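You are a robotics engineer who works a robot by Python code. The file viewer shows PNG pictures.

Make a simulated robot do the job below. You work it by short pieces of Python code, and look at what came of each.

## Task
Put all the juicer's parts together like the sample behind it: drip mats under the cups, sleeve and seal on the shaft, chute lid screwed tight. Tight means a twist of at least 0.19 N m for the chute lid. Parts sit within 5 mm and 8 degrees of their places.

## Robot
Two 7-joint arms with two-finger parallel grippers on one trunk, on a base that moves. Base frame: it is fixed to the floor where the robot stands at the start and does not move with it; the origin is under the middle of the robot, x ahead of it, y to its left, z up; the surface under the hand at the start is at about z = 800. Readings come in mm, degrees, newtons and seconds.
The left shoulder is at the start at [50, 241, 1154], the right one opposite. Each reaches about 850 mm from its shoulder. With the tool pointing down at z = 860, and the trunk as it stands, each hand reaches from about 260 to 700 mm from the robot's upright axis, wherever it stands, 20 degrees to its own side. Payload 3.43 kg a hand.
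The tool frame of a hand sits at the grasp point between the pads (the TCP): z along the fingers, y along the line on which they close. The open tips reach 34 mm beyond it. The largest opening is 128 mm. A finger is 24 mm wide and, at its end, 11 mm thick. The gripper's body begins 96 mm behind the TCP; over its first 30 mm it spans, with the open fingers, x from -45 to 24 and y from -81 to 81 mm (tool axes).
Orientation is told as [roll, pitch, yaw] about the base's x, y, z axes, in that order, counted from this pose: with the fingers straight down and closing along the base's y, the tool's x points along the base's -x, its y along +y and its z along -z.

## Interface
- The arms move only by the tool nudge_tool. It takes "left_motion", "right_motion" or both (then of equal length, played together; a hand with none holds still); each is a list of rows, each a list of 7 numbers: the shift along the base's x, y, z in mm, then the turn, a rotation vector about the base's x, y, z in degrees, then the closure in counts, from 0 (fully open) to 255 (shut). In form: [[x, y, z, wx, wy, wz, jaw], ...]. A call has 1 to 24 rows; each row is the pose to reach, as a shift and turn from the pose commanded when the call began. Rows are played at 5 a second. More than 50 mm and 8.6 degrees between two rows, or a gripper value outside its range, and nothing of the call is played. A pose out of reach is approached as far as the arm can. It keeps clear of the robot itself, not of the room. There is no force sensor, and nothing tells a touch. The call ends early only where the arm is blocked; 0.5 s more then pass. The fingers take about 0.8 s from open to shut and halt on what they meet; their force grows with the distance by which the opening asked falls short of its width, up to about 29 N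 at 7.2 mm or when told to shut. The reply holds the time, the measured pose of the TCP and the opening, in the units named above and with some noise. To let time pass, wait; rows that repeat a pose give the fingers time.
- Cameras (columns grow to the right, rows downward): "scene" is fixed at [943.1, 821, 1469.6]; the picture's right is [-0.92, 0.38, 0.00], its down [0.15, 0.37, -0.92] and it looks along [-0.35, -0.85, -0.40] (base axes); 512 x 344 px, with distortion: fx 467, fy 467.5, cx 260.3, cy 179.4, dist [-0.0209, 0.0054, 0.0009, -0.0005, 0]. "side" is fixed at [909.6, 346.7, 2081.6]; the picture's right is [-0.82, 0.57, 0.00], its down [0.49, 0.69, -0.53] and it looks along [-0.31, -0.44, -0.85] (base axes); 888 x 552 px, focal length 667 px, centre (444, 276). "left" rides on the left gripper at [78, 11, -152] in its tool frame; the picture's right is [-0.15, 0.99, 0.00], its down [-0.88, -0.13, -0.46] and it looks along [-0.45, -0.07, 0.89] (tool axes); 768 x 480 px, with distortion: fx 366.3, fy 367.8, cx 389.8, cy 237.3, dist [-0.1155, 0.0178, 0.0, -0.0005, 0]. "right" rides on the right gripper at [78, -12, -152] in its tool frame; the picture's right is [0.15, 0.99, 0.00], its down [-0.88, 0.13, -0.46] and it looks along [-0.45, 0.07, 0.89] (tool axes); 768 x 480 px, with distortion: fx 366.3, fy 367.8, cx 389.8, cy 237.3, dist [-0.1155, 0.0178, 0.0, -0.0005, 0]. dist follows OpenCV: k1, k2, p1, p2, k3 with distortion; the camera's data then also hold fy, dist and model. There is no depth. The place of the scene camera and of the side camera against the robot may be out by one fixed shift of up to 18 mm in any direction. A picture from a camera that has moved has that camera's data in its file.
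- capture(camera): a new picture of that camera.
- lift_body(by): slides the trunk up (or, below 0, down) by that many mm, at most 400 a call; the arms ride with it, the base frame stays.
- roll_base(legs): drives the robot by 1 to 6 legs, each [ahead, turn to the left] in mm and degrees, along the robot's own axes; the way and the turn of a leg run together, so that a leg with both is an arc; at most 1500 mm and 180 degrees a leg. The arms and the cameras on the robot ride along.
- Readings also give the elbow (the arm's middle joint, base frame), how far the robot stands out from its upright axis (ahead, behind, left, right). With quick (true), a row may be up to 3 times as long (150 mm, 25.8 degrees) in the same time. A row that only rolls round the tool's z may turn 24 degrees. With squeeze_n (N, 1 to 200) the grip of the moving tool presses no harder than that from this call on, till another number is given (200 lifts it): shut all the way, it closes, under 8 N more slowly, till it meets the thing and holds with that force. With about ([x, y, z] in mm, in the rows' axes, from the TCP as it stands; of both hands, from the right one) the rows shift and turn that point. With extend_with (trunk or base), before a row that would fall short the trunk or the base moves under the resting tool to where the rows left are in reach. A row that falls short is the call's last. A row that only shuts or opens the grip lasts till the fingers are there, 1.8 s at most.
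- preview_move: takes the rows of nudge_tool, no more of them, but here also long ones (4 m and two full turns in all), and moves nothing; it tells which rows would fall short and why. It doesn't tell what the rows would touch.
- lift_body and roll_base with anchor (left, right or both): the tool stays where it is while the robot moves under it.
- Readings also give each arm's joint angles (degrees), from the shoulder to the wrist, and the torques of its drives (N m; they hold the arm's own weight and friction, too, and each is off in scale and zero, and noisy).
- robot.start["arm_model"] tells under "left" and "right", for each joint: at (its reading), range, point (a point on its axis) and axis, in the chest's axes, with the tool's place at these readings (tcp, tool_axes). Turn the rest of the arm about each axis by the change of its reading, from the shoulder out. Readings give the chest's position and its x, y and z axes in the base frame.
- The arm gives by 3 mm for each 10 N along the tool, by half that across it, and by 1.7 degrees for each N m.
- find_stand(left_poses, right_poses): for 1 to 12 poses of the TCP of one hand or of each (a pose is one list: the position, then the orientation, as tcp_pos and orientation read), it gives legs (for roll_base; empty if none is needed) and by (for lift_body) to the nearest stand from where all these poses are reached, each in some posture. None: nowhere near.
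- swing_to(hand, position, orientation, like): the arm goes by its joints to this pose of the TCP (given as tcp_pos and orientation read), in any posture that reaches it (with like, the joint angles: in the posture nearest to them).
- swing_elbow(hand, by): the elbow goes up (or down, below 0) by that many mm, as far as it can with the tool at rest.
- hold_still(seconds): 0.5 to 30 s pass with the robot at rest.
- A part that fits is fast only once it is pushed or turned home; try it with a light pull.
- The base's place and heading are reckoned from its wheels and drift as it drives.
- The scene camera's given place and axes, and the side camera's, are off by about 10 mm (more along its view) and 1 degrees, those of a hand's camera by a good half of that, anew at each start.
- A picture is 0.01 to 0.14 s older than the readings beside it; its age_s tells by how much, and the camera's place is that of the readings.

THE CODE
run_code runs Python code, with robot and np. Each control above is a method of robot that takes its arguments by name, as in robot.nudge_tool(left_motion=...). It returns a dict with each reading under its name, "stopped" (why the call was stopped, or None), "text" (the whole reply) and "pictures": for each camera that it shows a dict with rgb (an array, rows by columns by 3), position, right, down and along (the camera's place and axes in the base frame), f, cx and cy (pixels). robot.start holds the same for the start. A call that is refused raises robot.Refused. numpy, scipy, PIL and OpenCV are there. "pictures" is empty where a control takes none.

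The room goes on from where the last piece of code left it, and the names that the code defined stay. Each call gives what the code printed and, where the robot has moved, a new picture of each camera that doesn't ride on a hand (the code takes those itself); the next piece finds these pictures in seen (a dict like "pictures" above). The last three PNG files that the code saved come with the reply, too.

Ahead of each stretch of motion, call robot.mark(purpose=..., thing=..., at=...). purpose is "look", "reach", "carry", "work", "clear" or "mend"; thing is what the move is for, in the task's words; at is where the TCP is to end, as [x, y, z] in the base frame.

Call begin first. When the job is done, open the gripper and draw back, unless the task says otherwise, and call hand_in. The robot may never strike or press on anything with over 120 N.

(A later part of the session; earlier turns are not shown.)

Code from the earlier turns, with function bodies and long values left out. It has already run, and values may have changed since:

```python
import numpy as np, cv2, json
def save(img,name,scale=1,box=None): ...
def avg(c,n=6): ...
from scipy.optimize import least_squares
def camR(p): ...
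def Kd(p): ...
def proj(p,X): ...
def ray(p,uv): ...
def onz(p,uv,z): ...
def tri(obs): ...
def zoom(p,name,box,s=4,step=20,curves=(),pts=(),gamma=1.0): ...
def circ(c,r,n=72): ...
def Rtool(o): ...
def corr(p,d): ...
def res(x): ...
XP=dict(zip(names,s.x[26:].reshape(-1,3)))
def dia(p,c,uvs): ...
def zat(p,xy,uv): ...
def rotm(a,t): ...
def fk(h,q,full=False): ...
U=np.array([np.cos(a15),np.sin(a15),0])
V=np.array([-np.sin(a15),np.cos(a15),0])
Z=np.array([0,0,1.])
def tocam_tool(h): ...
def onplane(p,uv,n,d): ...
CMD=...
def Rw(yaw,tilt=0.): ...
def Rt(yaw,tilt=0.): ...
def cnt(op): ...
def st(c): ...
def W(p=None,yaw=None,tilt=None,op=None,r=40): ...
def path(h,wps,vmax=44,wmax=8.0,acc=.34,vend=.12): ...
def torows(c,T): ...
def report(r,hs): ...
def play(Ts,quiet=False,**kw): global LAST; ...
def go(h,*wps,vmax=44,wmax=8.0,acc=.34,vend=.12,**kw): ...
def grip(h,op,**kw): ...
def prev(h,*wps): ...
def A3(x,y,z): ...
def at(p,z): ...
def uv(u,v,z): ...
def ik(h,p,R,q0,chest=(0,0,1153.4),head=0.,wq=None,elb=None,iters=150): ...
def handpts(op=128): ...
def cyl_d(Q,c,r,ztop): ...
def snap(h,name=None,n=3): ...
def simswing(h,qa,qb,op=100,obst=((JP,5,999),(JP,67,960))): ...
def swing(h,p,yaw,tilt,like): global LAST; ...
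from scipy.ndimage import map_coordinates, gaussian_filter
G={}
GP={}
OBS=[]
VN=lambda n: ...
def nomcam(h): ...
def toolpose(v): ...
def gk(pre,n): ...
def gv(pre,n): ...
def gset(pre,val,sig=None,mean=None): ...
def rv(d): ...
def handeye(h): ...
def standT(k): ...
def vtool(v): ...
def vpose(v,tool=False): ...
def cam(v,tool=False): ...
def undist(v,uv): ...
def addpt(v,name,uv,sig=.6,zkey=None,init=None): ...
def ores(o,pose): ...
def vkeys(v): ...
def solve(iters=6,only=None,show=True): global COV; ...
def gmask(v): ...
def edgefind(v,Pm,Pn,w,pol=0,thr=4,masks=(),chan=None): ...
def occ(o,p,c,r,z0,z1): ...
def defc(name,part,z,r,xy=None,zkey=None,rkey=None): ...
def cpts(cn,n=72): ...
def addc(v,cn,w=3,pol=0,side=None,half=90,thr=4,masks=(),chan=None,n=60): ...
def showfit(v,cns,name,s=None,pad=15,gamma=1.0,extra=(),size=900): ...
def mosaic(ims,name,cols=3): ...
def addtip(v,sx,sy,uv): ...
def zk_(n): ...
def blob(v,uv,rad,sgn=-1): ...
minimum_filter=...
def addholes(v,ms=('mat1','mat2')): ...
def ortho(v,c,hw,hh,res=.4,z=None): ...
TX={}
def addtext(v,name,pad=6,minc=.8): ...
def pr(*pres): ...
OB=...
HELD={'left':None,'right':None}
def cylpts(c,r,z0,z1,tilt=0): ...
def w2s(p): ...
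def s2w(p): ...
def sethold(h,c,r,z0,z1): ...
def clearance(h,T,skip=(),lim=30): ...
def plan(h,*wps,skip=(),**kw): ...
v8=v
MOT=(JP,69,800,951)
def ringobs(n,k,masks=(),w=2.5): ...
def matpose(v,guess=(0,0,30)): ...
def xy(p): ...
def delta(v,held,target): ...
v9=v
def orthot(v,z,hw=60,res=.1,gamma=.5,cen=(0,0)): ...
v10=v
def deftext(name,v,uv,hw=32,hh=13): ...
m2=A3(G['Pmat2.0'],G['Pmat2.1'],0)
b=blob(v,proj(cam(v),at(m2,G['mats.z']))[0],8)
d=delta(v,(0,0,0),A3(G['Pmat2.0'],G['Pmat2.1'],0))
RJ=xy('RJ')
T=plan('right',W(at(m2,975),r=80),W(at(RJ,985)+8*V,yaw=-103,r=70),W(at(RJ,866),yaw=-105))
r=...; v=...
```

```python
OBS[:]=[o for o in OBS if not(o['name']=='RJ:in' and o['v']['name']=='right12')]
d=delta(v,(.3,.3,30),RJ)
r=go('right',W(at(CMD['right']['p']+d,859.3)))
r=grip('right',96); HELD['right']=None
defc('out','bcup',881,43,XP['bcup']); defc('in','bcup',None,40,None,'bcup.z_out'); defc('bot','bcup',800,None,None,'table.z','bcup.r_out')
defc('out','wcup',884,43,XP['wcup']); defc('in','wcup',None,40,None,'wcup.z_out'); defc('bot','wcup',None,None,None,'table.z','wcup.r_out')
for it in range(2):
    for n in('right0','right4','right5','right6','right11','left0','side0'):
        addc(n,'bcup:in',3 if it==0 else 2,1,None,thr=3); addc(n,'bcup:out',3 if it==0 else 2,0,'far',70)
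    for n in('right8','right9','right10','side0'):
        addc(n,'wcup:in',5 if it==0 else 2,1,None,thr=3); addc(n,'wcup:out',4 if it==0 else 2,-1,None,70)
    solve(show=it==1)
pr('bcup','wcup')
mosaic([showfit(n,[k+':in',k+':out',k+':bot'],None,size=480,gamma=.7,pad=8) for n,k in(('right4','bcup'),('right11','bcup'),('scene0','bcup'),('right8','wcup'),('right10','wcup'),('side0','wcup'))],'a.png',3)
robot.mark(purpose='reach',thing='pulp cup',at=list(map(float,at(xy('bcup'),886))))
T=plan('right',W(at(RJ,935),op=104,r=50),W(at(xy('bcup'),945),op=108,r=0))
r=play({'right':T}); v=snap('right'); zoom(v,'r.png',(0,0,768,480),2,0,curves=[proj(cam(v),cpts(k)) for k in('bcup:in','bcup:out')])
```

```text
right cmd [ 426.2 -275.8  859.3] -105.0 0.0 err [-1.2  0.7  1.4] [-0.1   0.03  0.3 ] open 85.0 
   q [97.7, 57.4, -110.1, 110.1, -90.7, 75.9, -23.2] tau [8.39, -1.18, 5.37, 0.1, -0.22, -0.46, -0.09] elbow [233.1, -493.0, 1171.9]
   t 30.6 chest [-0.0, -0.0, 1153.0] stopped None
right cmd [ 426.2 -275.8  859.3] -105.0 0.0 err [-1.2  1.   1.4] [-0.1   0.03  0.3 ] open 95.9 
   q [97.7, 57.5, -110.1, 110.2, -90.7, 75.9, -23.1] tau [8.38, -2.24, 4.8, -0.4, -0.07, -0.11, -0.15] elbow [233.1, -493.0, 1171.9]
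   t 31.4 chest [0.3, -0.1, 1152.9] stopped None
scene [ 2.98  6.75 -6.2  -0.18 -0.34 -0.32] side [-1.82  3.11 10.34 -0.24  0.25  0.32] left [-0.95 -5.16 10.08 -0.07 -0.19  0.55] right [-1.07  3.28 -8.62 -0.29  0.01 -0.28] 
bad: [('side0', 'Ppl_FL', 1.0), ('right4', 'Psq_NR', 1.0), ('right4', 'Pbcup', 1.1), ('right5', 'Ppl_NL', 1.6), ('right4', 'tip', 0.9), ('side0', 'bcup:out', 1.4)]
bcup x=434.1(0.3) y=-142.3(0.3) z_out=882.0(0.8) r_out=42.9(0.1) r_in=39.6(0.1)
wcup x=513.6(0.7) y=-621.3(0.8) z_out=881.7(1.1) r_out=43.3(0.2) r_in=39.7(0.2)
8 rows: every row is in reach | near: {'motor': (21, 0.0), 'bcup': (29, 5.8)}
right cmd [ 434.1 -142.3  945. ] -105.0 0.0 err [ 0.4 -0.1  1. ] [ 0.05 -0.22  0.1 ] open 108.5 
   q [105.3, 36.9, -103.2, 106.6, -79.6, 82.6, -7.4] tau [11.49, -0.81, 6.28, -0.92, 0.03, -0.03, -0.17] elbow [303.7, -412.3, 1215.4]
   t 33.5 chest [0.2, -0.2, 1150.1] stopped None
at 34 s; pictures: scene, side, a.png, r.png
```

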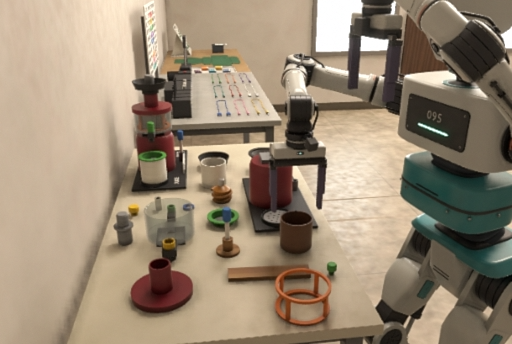

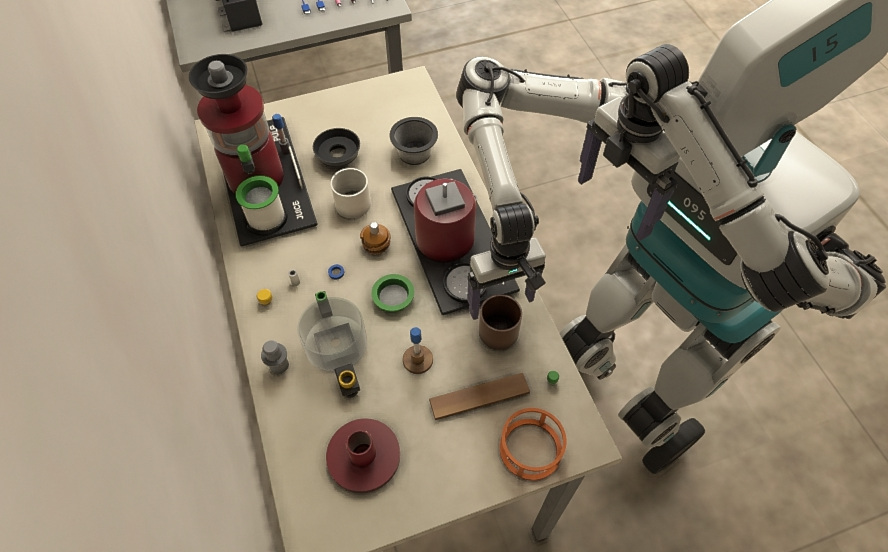

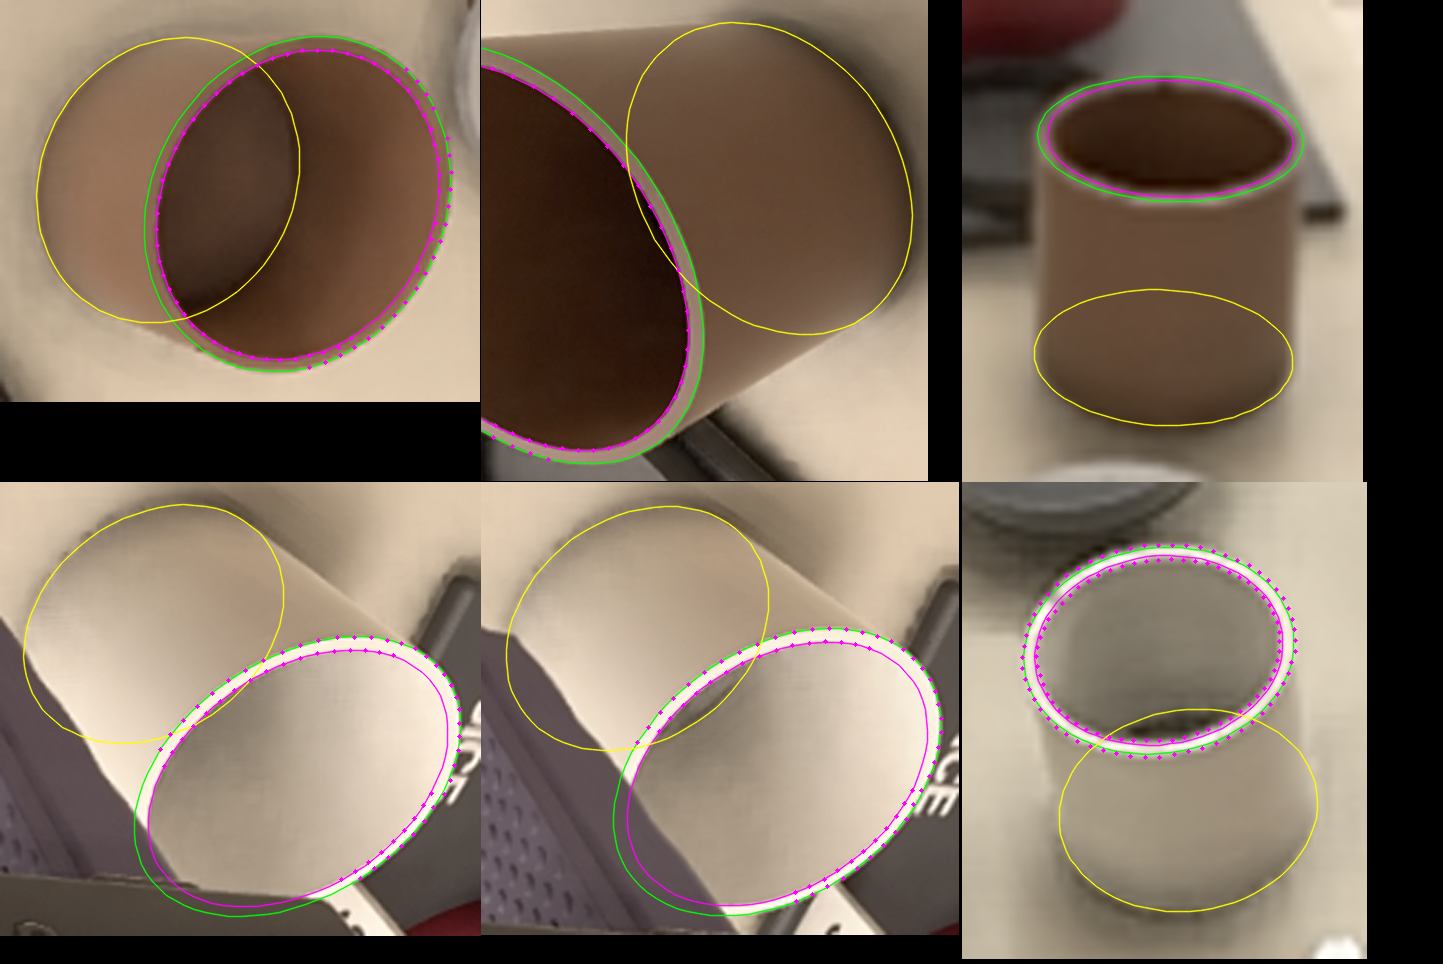

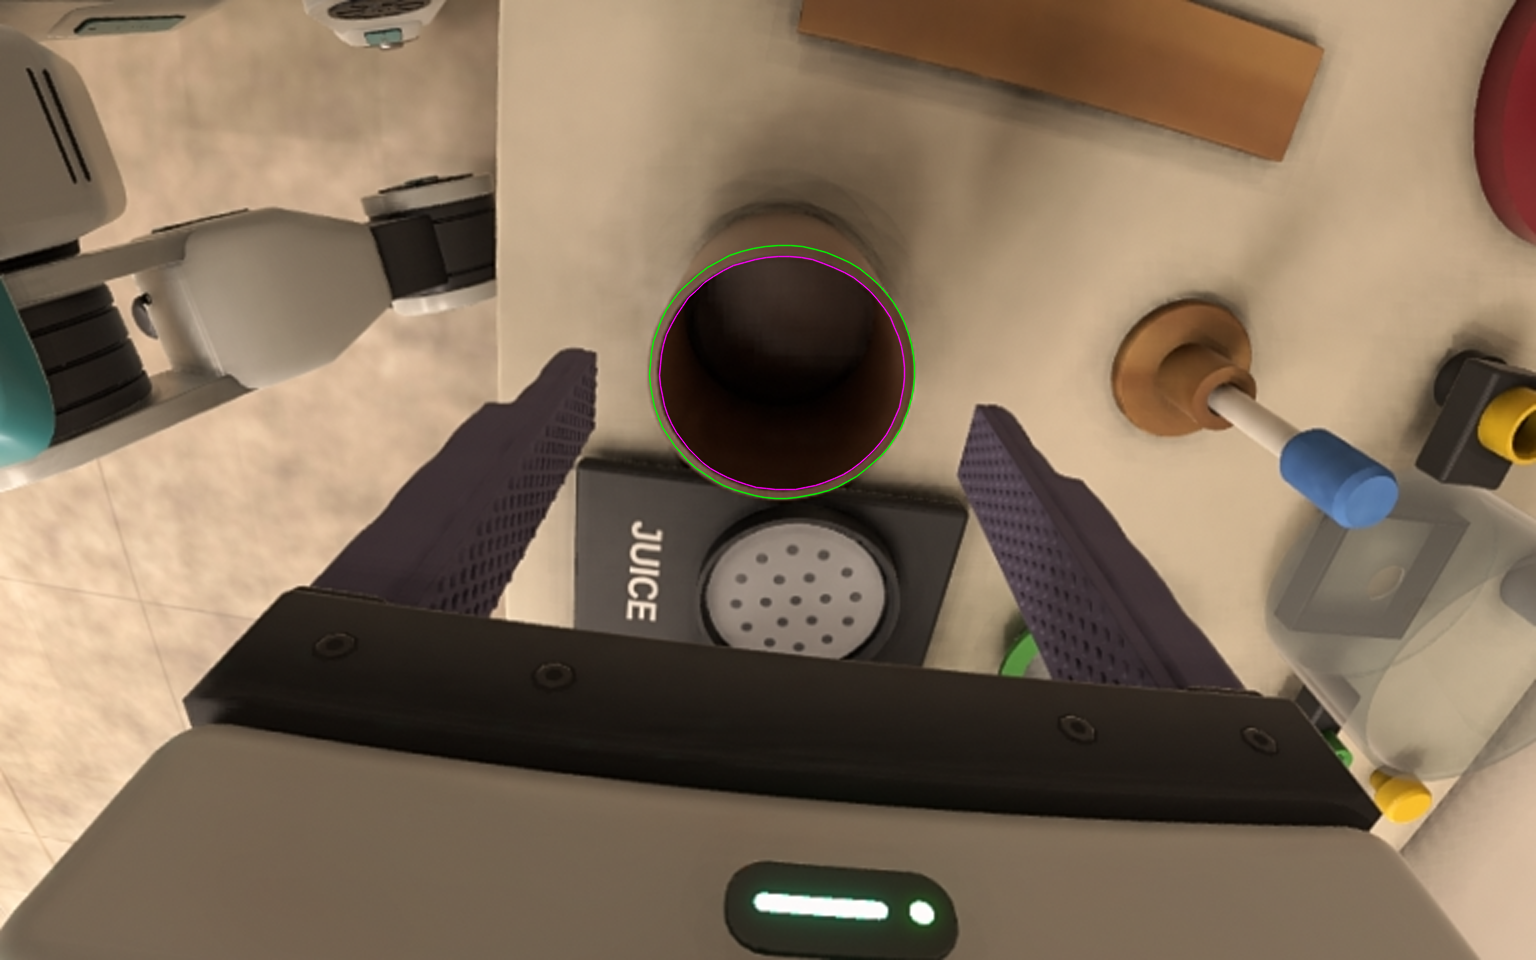

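```python
v13=v
GP['ring.z']=(826.0,.4); GP['tip.z']=(33,2.)
print(addtext(v13,'J'),addc(v13,'bcup:in',2,1,None,thr=3),addc(v13,'bcup:out',2,0,'far',70))
for n in('right4','right11','right6','right5','right13'): addc(n,'bcup:bot',3,1,'near',50,thr=2)
addpt(v13,'Pbrush',(685.5,250.3),.8); addpt(v13,'Pyplug',(704.5,401.5),1.2)
solve(); pr('bcup','wcup','ring','text','mats','tip','table','RP','RJ','holder','sq','Pshaft','Pbrush')
d=delta(v13,(0,0,0),xy('bcup'))
r=go('right',W(at(CMD['right']['p']+d,888),op=102),quiet=True); r=grip('right',79)
del OB['bcup']; sethold('right',CMD['right']['p'],43,802,884); RP=xy('RP'); RJ=xy('RJ')
vg=snap('right')
T=plan('right',W(at(CMD['right']['p'],985),r=60),W(uv(625,-190,1040),r=80),W(uv(610,-400,1040),r=70),W(at(RP,1005)-8*V+5*U,r=40),W(at(RP,922)))
```

```text
('J', 0.99, 0.6, 0.7) 60 22
scene [ 2.9   4.71 -7.   -0.19 -0.34 -0.29] side [-2.83  2.84  8.65 -0.28  0.21  0.36] left [-0.93 -4.22  8.06 -0.07 -0.19  0.57] right [ -1.     4.08 -10.53  -0.26   0.02  -0.27] 
bad: [('side0', 'Ppl_FL', 1.0), ('right4', 'Psq_NR', 0.9), ('right4', 'Pbcup', 1.2), ('right5', 'Ppl_NL', 1.6), ('right4', 'tip', 0.9), ('left0', 'bcup:out', 0.9), ('side0', 'bcup:out', 1.5), ('right13', 'bcup:bot', 1.3)]
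bcup x=434.0(0.3) y=-142.2(0.3) z_out=884.4(0.6) r_out=43.1(0.1) r_in=39.7(0.1)
wcup x=513.6(0.7) y=-621.2(0.8) z_out=883.9(0.9) r_out=43.3(0.2) r_in=39.8(0.2)
ring z=826.0(0.4) ri=46.3(0.1) ro=49.0(0.1) zf=810.7(-1.0)
text z=813.9(0.6)
mats z=819.3(0.7) r=43.0(-1.0) zb=812.0(-1.0)
tip w=11.3(0.2) z=31.9(0.8)
table z=801.9(0.7)
RP x=356.2(0.3) y=-535.9(0.4)
RJ x=426.6(0.3) y=-275.2(0.3)
holder x=288.5(0.3) y=-442.2(0.3) z_out=849.5(0.6) r_out=12.0(0.1) r_in=7.7(-1.0)
sq z=961.5(0.9)
Pshaft 0=391.1(1.0) 1=-406.0(1.2) 2=1001.1(1.8)
Pbrush 0=612.7(0.9) 1=-186.1(0.7) 2=925.8(1.1)
right cmd [ 433.6 -141.8  888. ] -105.0 0.0 err [ 0.1  0.1 -0.4] [-0.05 -0.19  0.1 ] open 85.2 
   q [100.0, 36.1, -107.4, 106.8, -85.6, 76.6, -6.0] tau [10.88, -1.21, 6.1, -0.26, 0.17, 0.04, -0.12] elbow [309.8, -408.2, 1191.9]
   t 35.8 chest [0.7, 0.1, 1151.6] stopped None
19 rows: every row is in reach | near: {'motor': (23, 10.8)}
at 36 s; pictures: scene, side
```

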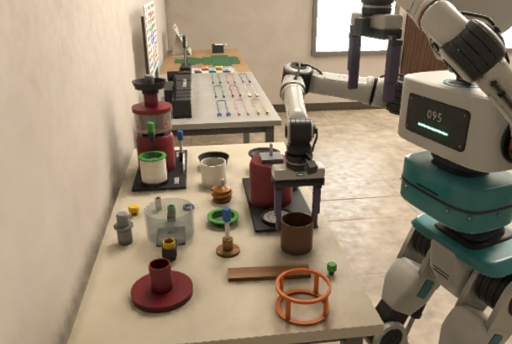

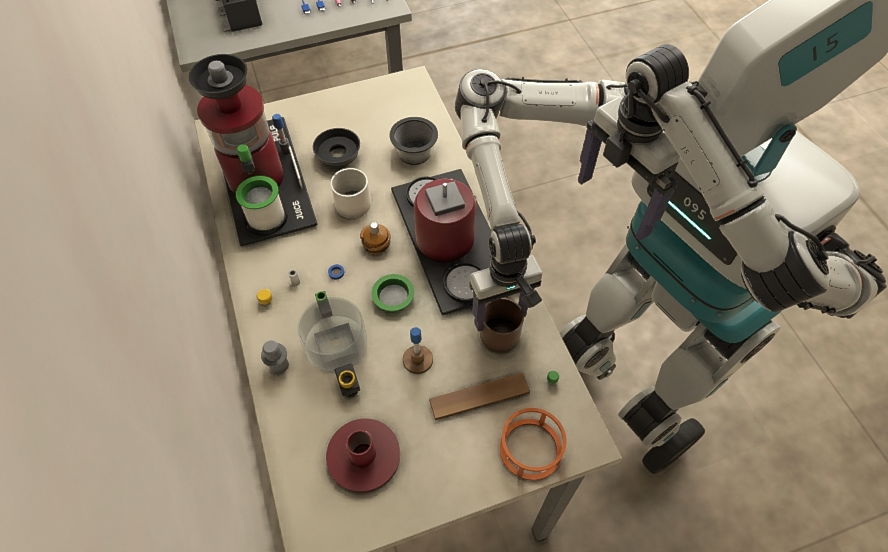

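```python
def fitlocal(v,c,specs,freez=False,w=3,name=None,its=3,size=500,gamma=.7,masks=()):
    # specs: (dz,r,pol,side[,half[,chan]]) circles about one upright axis; returns world centre (z of dz=0)
    c=np.array(c,float); t,Rc=vpose(v)
    for it in range(its):
        E=[]
        for s_ in specs:
            dz,rr,pol,side=s_[:4]; half=s_[4] if len(s_)>4 else 80; a=np.linspace(0,2*np.pi,72,endpoint=False); N=np.c_[np.cos(a),np.sin(a),0*a]
            if side:
                d=t[:2]-c[:2]; d/=np.linalg.norm(d); N=N[(N[:,:2]@d)*(1 if side=='near' else -1)>np.cos(np.radians(half))]
            e=edgefind(v,c+dz*Z+N*rr,N,w if it==0 else max(w/2,1.5),pol,2.5,masks,s_[5] if len(s_)>5 else None)
            if len(e): E.append((dz,rr,undist(v,e[:,:2])@Rc,e))
        def f(x):
            z=x[2] if freez else c[2]; o=[]
            for dz,rr,d,e in E:
                Q=t+d*((z+dz-t[2])/d[:,2])[:,None]; o+=list((np.hypot(Q[:,0]-x[0],Q[:,1]-x[1])-rr)*e[:,2])
            return np.array(o)
        s=least_squares(f,c if freez else c[:2],loss='cauchy',f_scale=.6); c[:len(s.x)]=s.x
    cs=[proj(cam(v),circ(c+s_[0]*Z,s_[1])) for s_ in specs]; A=np.vstack(cs); box=np.r_[np.maximum(A.min(0)-12,0),np.minimum(A.max(0)+12,v['rgb'].shape[1::-1])]
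    im=zoom(v['rgb'],name,box,min(size/(box[2]-box[0]),size/(box[3]-box[1]),12),0,curves=cs,pts=np.vstack([e[3][:,:2] for e in E]),gamma=gamma)
    fitlocal.im=im; fitlocal.q=(len(s.fun),round(float(np.median(np.abs(s.fun))),2)); return c
def intool(v,c): t,R=vtool(v); return R.T@(np.array(c)-t)
def fromtool(v,c): t,R=vtool(v); return t+R@np.array(c,float)
CUP=[(0,39.7,1,None),(0,43.1,0,'far',60)]
c=fitlocal(vg,at(xy('bcup'),884.4),CUP,True); print('at grasp',np.round(intool(vg,c),1),fitlocal.q); hc=intool(vg,c)
robot.mark(purpose='carry',thing='pulp cup',at=list(map(float,at(RP,905))))
r=play({'right':T}); v=snap('right'); print(v['name'],addtext(v,'PU',4),addc(v,'holder:out',2.5,0,None,n=24))
solve(show=False)
c=fitlocal(v,fromtool(v,hc),CUP,True); hc=intool(v,c); print('held',np.round(hc,1),fitlocal.q,'ring',np.round(intool(v,at(xy('RP'),826)),1),np.round(vtool(v)[0]-v['cmd'][:3],1))
zoom(v,'r.png',(200,20,520,330),4,0,curves=[proj(cam(v),cpts(k)) for k in('RP:in','RP:out')]+[proj(cam(v),circ(c,39.7)),proj(cam(v),circ(c-82.4*Z,43))],gamma=.55)
```

```text
at grasp [-1.5  0.5  3.8] (20, 0.36)
right cmd [ 356.2 -535.9  922. ] -105.0 0.0 err [ 0.6 -0.6  0. ] [-0.03 -0.1   0.1 ] open 85.2 
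   q [107.5, 92.7, -105.5, 99.5, -90.5, 92.1, -68.1] tau [4.39, -4.62, 6.35, -0.47, 0.13, -0.01, -0.12] elbow [57.3, -552.4, 1144.7]
   t 40.1 chest [-0.6, -0.1, 1151.4] stopped None
right15 ('PU', 0.99, 1.0, 0.0) 23
held [-0.2  0.   3.6] (9, 0.53) ring [-0.6 -0.  96. ] [0.  0.4 0. ]
at 40 s; pictures: scene, side, r.png
```

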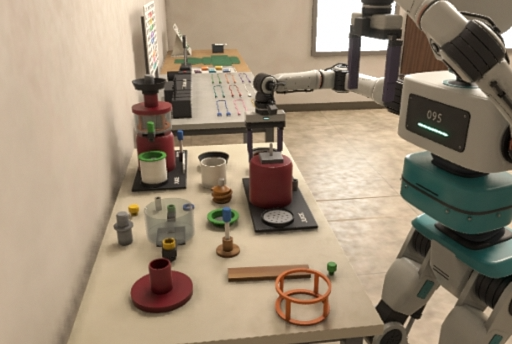

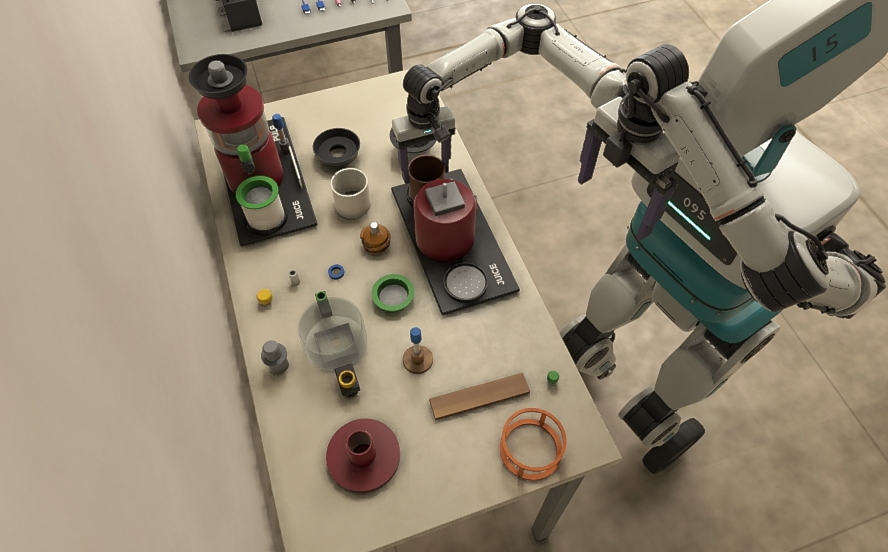

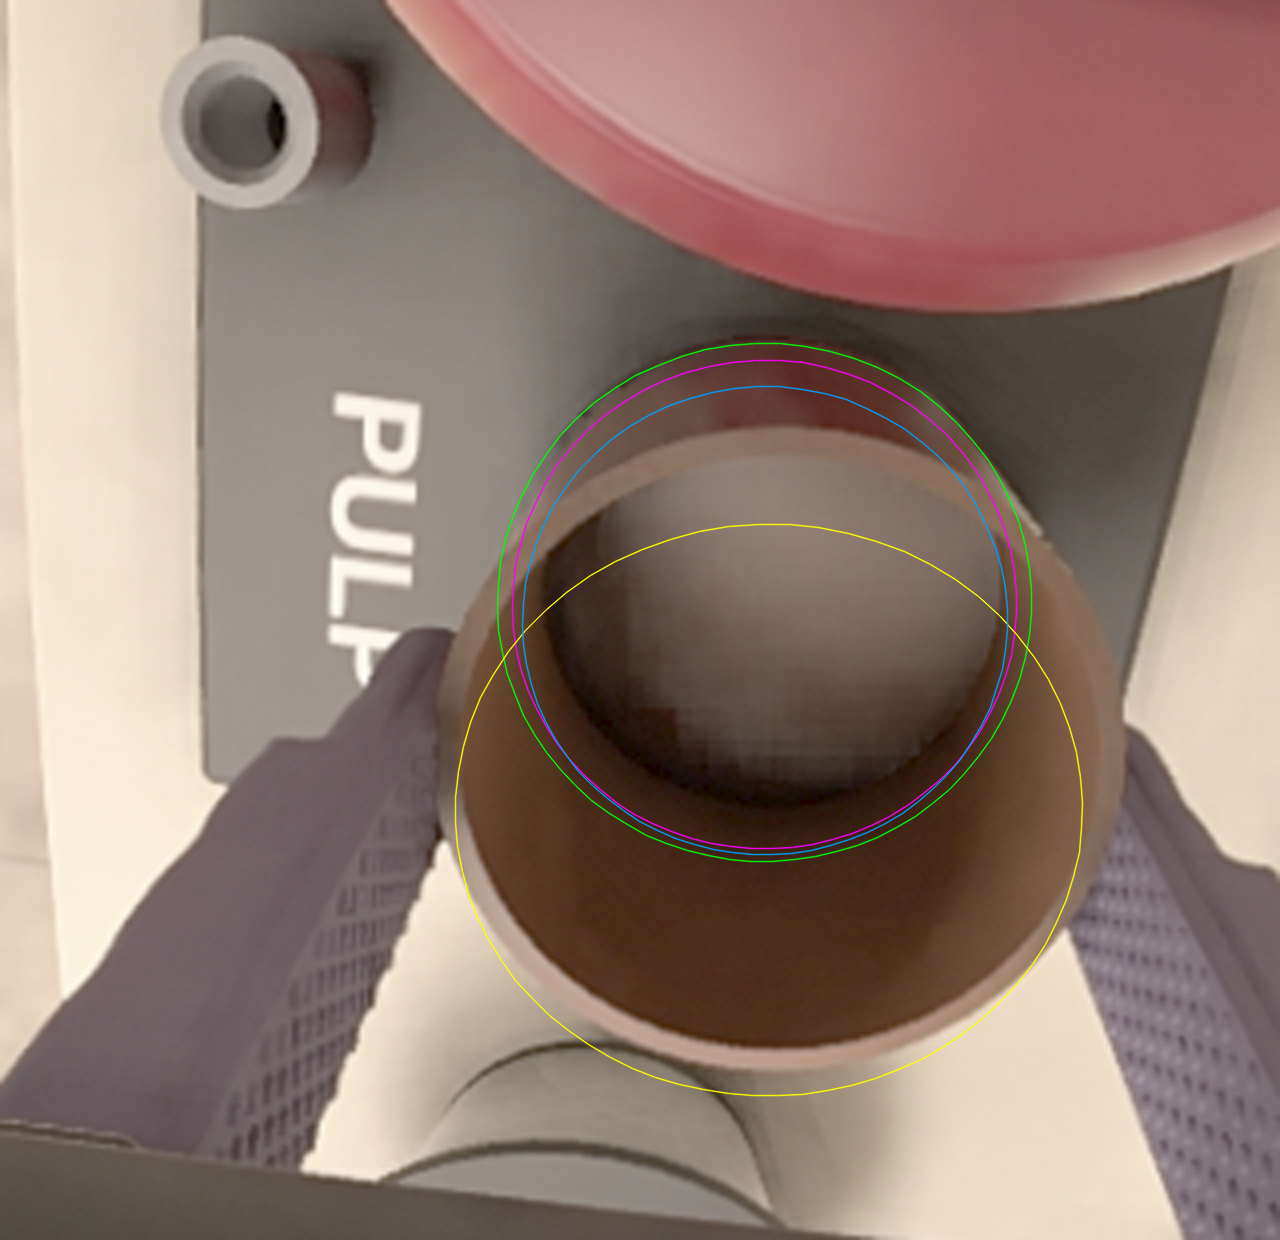

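```python
v15=v; ims=[]
for w_ in(vg,v15):
    c=fitlocal(w_,fromtool(w_,(7,0,3.6)),CUP,True,w=6,its=4); print(np.round(intool(w_,c),1),fitlocal.q)
    ims.append(zoom(w_,None,(290,80,500,310),3.4,0,curves=[proj(cam(w_),circ(c,39.7)),proj(cam(w_),circ(c-82.4*Z,43)),proj(cam(w_),circ(c-78.5*Z,39.7))],gamma=.5))
mosaic(ims,'a.png')
vs=snap('scene',n=6); vd=snap('side',n=6)
mosaic([zoom(w_,None,b,7,0,curves=[proj(cam(w_),circ(c,43)),proj(cam(w_),circ(c-82.4*Z,43))],gamma=.6) for w_,b in((vs,(225,110,315,200)),(vd,(385,130,475,220)))],'b.png')
```

```text
[7.6 0.2 3.5] (72, 0.11)
[7.6 0.2 3.6] (64, 0.09)
at 40 s; pictures: a.png, b.png
```

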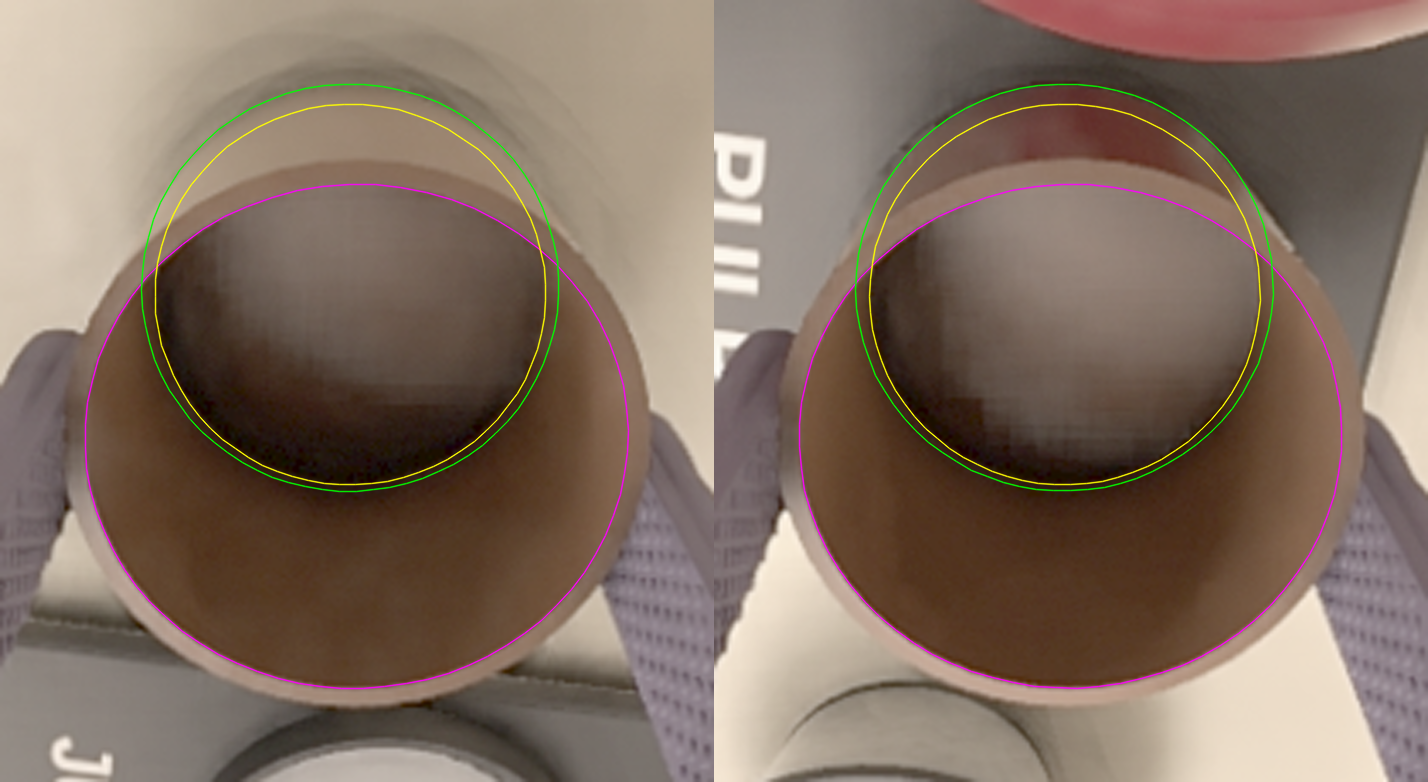

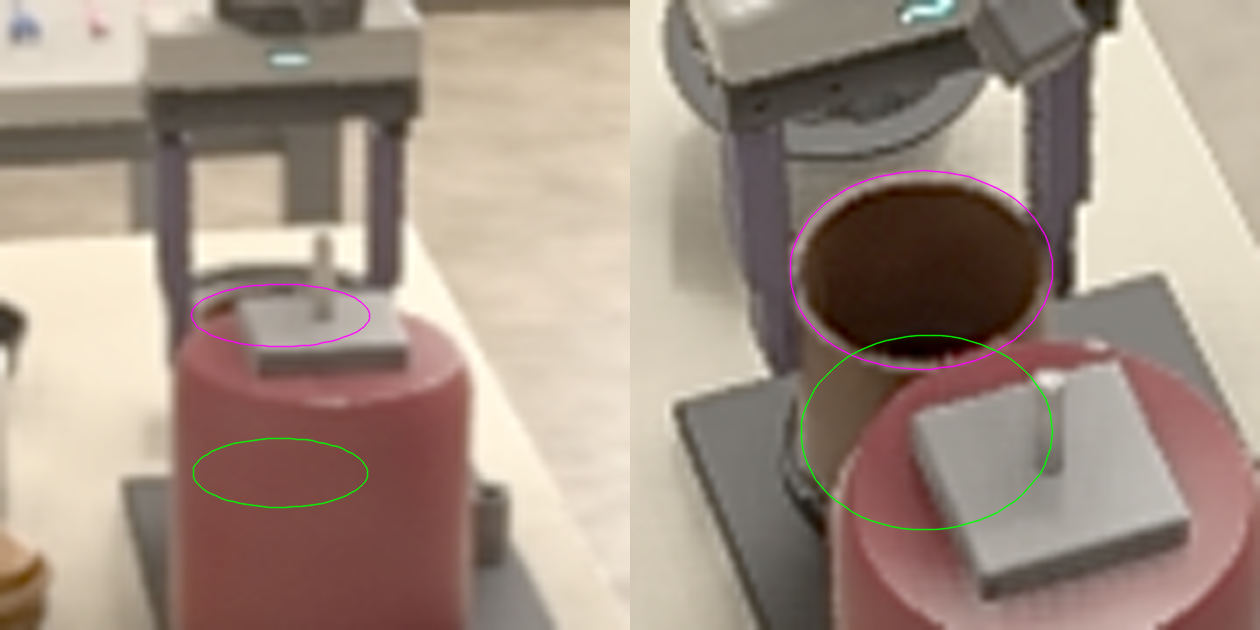

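```python
hc=intool(v15,c); d=delta(v15,hc+[0,0,82.4],at(xy('RP'),819.3)); print(np.round(d,1))
p=CMD['right']['p']+d
r=go('right',W(at(p,918),r=3),W(at(p,p[2]+.3)),vmax=10)
v=snap('right'); print(v['name'],addtext(v,'PU',4),addc(v,'holder:out',2.5,0,None,n=24)); solve(show=False)
c=fitlocal(v,fromtool(v,hc),CUP,True); print('cup',np.round(c,1),np.round(intool(v,c),1),fitlocal.q,'ring',np.round(xy('RP'),1))
zoom(v,'r.png',(200,20,520,330),4,0,curves=[proj(cam(v),cpts(k)) for k in('RP:in','RP:out')]+[proj(cam(v),circ(c,39.7)),proj(cam(v),circ(c-82.4*Z,43))],gamma=.55)
```

```text
[ -2.3  -7.8 -16.7]
right cmd [ 353.9 -543.7  905.6] -105.0 0.0 err [ 1.2 -0.4  4. ] [-0.05 -0.19  0.1 ] open 85.2 
   q [105.9, 93.2, -106.1, 98.3, -90.9, 89.8, -69.9] tau [1.96, -4.55, 4.14, -0.03, 0.3, -0.45, -0.13] elbow [52.3, -554.0, 1146.1]
   t 41.1 chest [-0.3, 1.0, 1150.9] stopped None
right18 ('PU', 0.99, 0.6, -0.9) 24
cup [ 356.4 -536.6  906.5] [7.6 0.2 3.6] (64, 0.1) ring [ 356.3 -536.2    0. ]
at 41 s; pictures: scene, side, r.png
```

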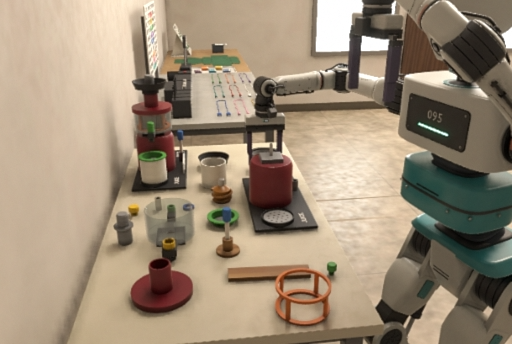

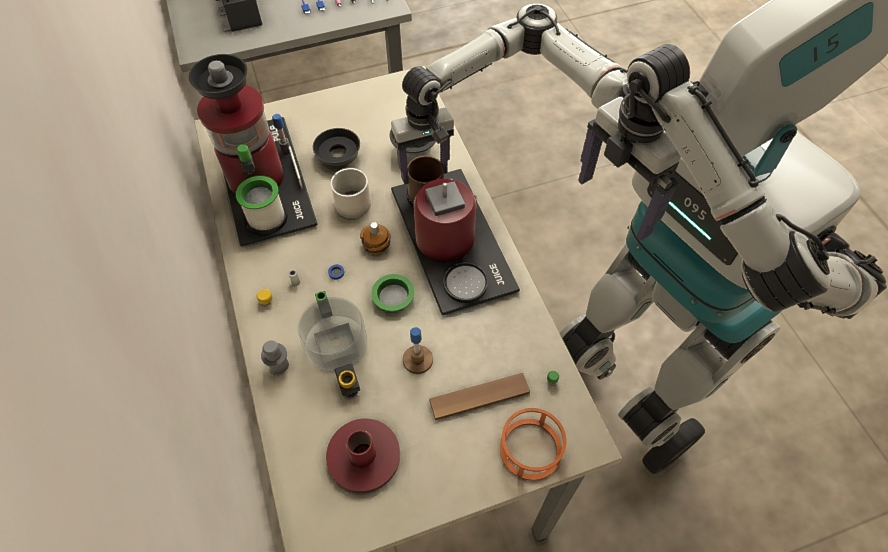

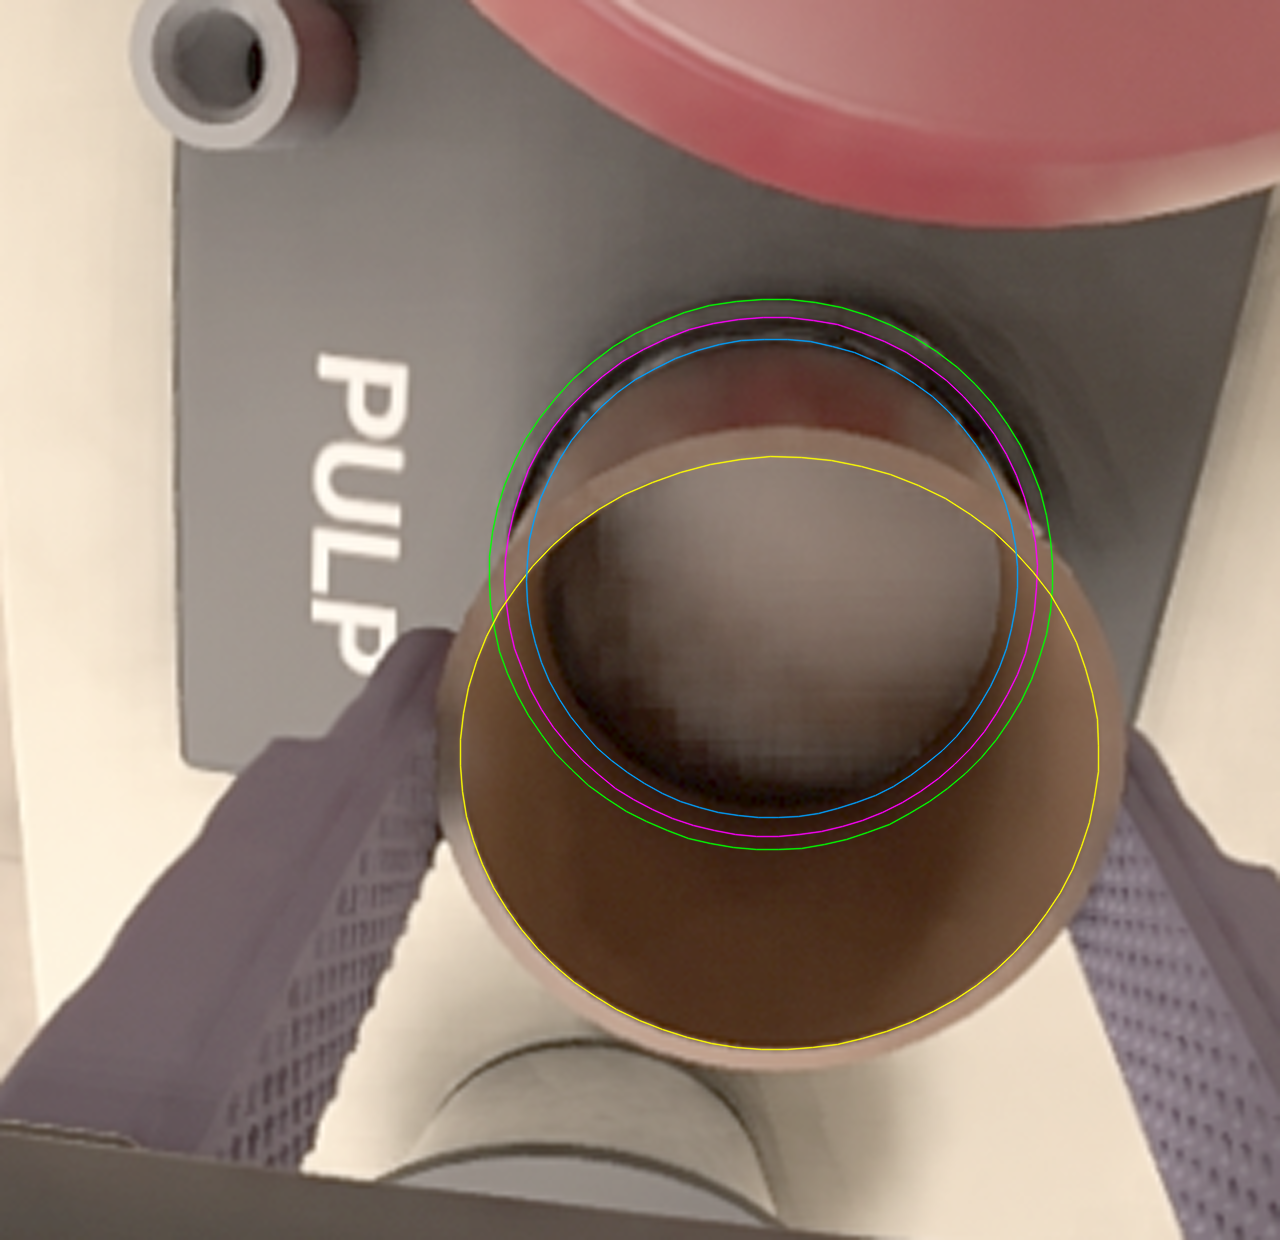

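```python
v18=v
def matfit(v,c0):
    c=cam(v); g=v['rgb'].astype(np.float32).mean(2); s=c['f']/np.linalg.norm(c0-c['position']); dg=gaussian_filter(g,1.6*s)-gaussian_filter(g,4*s)
    ys,xs=np.nonzero((dg==minimum_filter(dg,int(5*s)|1))&(dg<-5)); Q=onz(c,np.c_[xs,ys],c0[2]); d=np.linalg.norm(Q-c0,axis=1); k=(d<33)&(d>24)
    B=[blob(v,u_,4.5*s) for u_ in np.c_[xs,ys][k]]; B=np.array([b for b in B if b is not None])
    f=lambda x:np.linalg.norm(onz(c,B,x[2])[:,:2]-x[:2],axis=1)
    return B,f
H=np.array([[G[f'Hmat1_{i}.0'],G[f'Hmat1_{i}.1']] for i in range(6)]); rh=np.linalg.norm(H-H.mean(0),axis=1).mean(); print('hole radius',rh)
for w_,c0 in((v10,at(xy('RP'),820)),(v13,at(xy('RJ'),820))):
    B,f=matfit(w_,c0); s=least_squares(lambda x:f(x)-rh,c0,loss='cauchy',f_scale=.2); print(len(B),np.round(s.x,1),np.round(s.fun,1))
sd=cam('side0'); sc=cam('scene0')
print('sample sieve',tri([(sd,(256.8,191.5)),(sc,(152.2,155.5))]),'loose sieve',gv('Psieve',3))
ims=[]
for w_,b in((vs,(250,195,310,240)),(vd,(435,255,495,310))):
    ims.append(zoom(w_,None,b,11,0,curves=[proj(cam(w_),circ(at(xy('RJ'),819.3),43)),proj(cam(w_),cpts('RJ:out'))],gamma=.6))
ims.append(zoom(v13,None,(340,245,460,335),5.5,0,curves=[proj(cam(v13),circ(at(xy('RJ'),819.3),43)),proj(cam(v13),cpts('RJ:in'))],gamma=.6))
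ims.append(zoom(v10,None,(315,95,470,240),4.3,0,curves=[proj(cam(v10),circ(at(xy('RP'),819.3),43)),proj(cam(v10),cpts('RP:in'))],gamma=.6))
mosaic(ims,'a.png',2)
```

```text
hole radius 28.743983058501225
9 [ 355.8 -535.5  821.5] [ 0.   0.  -0.2  0.1 -0.  -0.1 -0.   0.1  0. ]
12 [ 425.7 -275.   821.6] [ 0.   0.  -0.   0.  -0.1 -0.  -0.  -0.  -0.  -0.   0.1  6.1]
sample sieve (array([ 706.72227559, -693.52610914,  908.99880842]), [array([ 0.3, -0.1]), array([-0.2,  0. ])]) loose sieve [ 572.90321209 -344.44942655  820.16914701]
at 41 s; pictures: a.png
```

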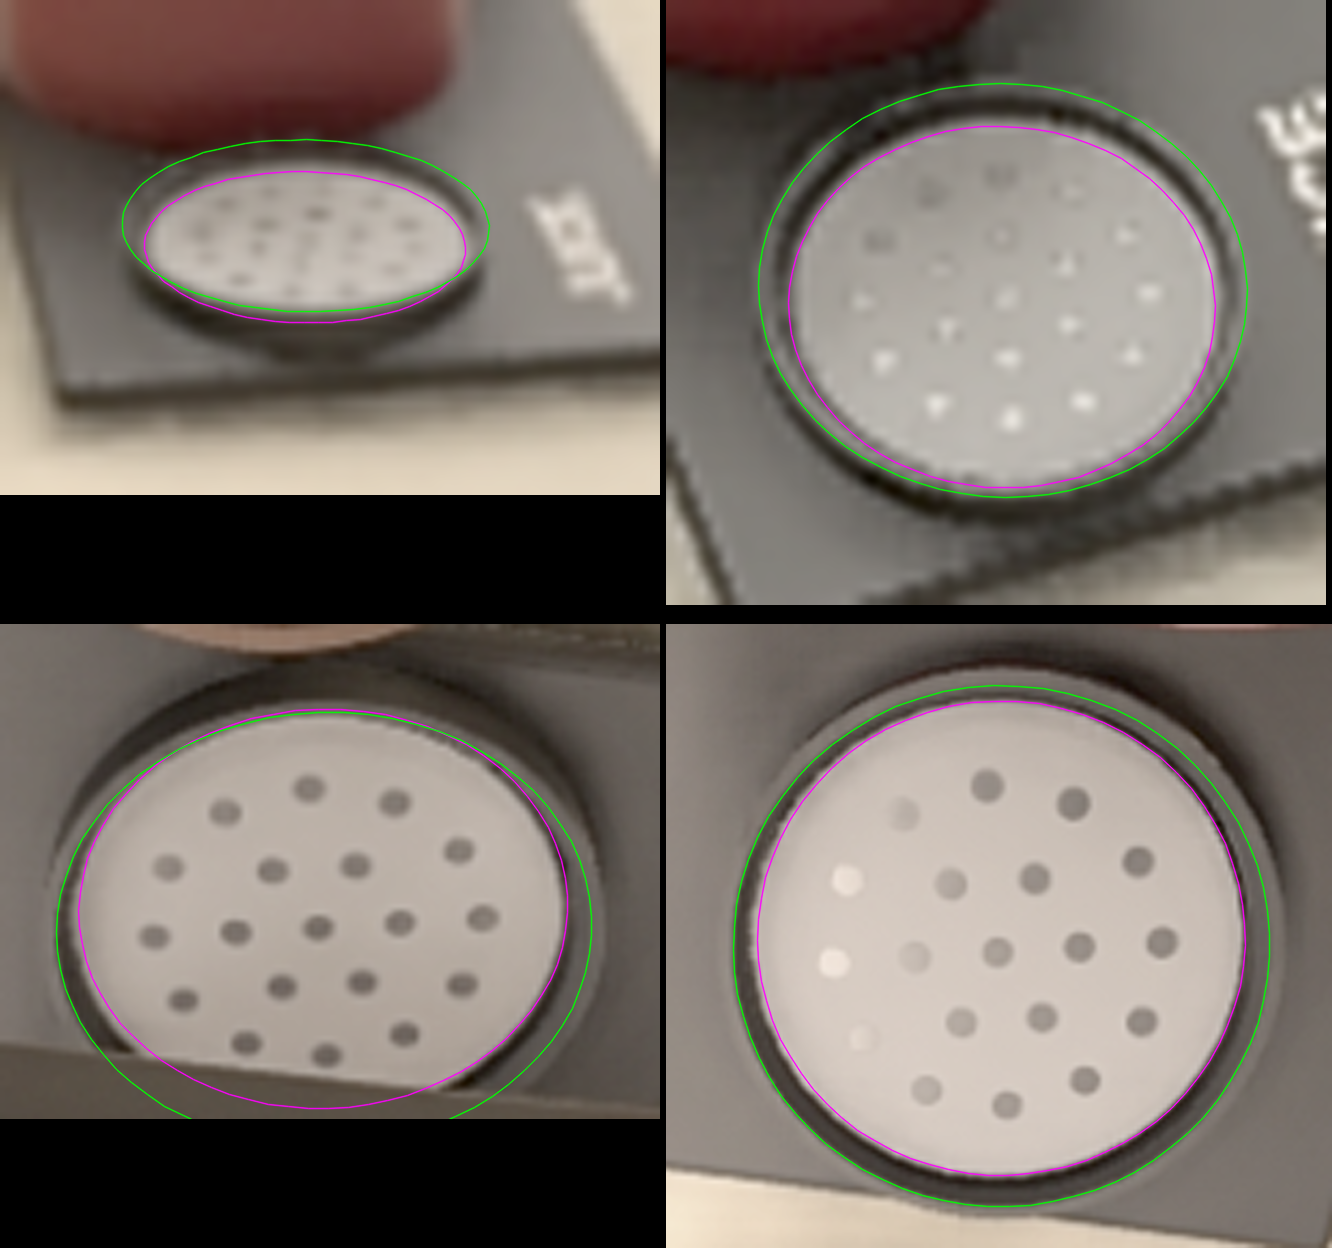

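```python
q=st(CMD['right']); q[2]+=3; q[5]=102
robot.mark(purpose='clear',thing='pulp cup',at=list(map(float,at(q,975))))
r=play({'right':q[None]},quiet=True); HELD['right']=None
r=go('right',W(at(q,975),op=106))
OB['bcup']=(xy('RP'),44,907)
v=snap('right'); print(v['name'],addtext(v,'PU',4),addc(v,'holder:out',2.5,0,None,n=24),addc(v,'wcup:in',2,1,None),addc(v,'wcup:out',2,-1,None)); solve(show=False)
c=fitlocal(v,at(xy('RP'),906),CUP,True); print('cup',np.round(c,1),fitlocal.q,'ring',np.round(xy('RP'),1)); pr('wcup')
zoom(v,'r.png',(0,0,768,480),2,40,curves=[proj(cam(v),circ(c,39.7)),proj(cam(v),cpts('wcup:in'))])
wc=xy('wcup')
T=plan('right',W(at(wc,975),r=45),W(at(wc,888),op=102))
```

```text
right cmd [ 353.9 -543.7  975. ] -105.0 0.0 err [ 0.4 -1.5 -0.8] [ 0.07 -0.12 -0.  ] open 106.1 
   q [109.5, 92.1, -98.0, 97.2, -89.1, 101.4, -69.7] tau [4.34, -5.23, 6.31, -0.44, 0.13, 0.09, -0.17] elbow [60.6, -551.4, 1149.7]
   t 42.8 chest [1.2, -0.4, 1152.0] stopped None
right19 ('PU', 1.0, 0.6, -0.0) 24 28 39
cup [ 356.4 -536.6  906.5] (89, 0.08) ring [ 356.2 -536.3    0. ]
wcup x=513.6(0.6) y=-621.5(0.7) z_out=884.0(0.9) r_out=43.3(0.2) r_in=39.7(0.2)
9 rows: every row is in reach | near: {'wcup': (8, 9.0)}
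at 43 s; pictures: scene, side, r.png
```

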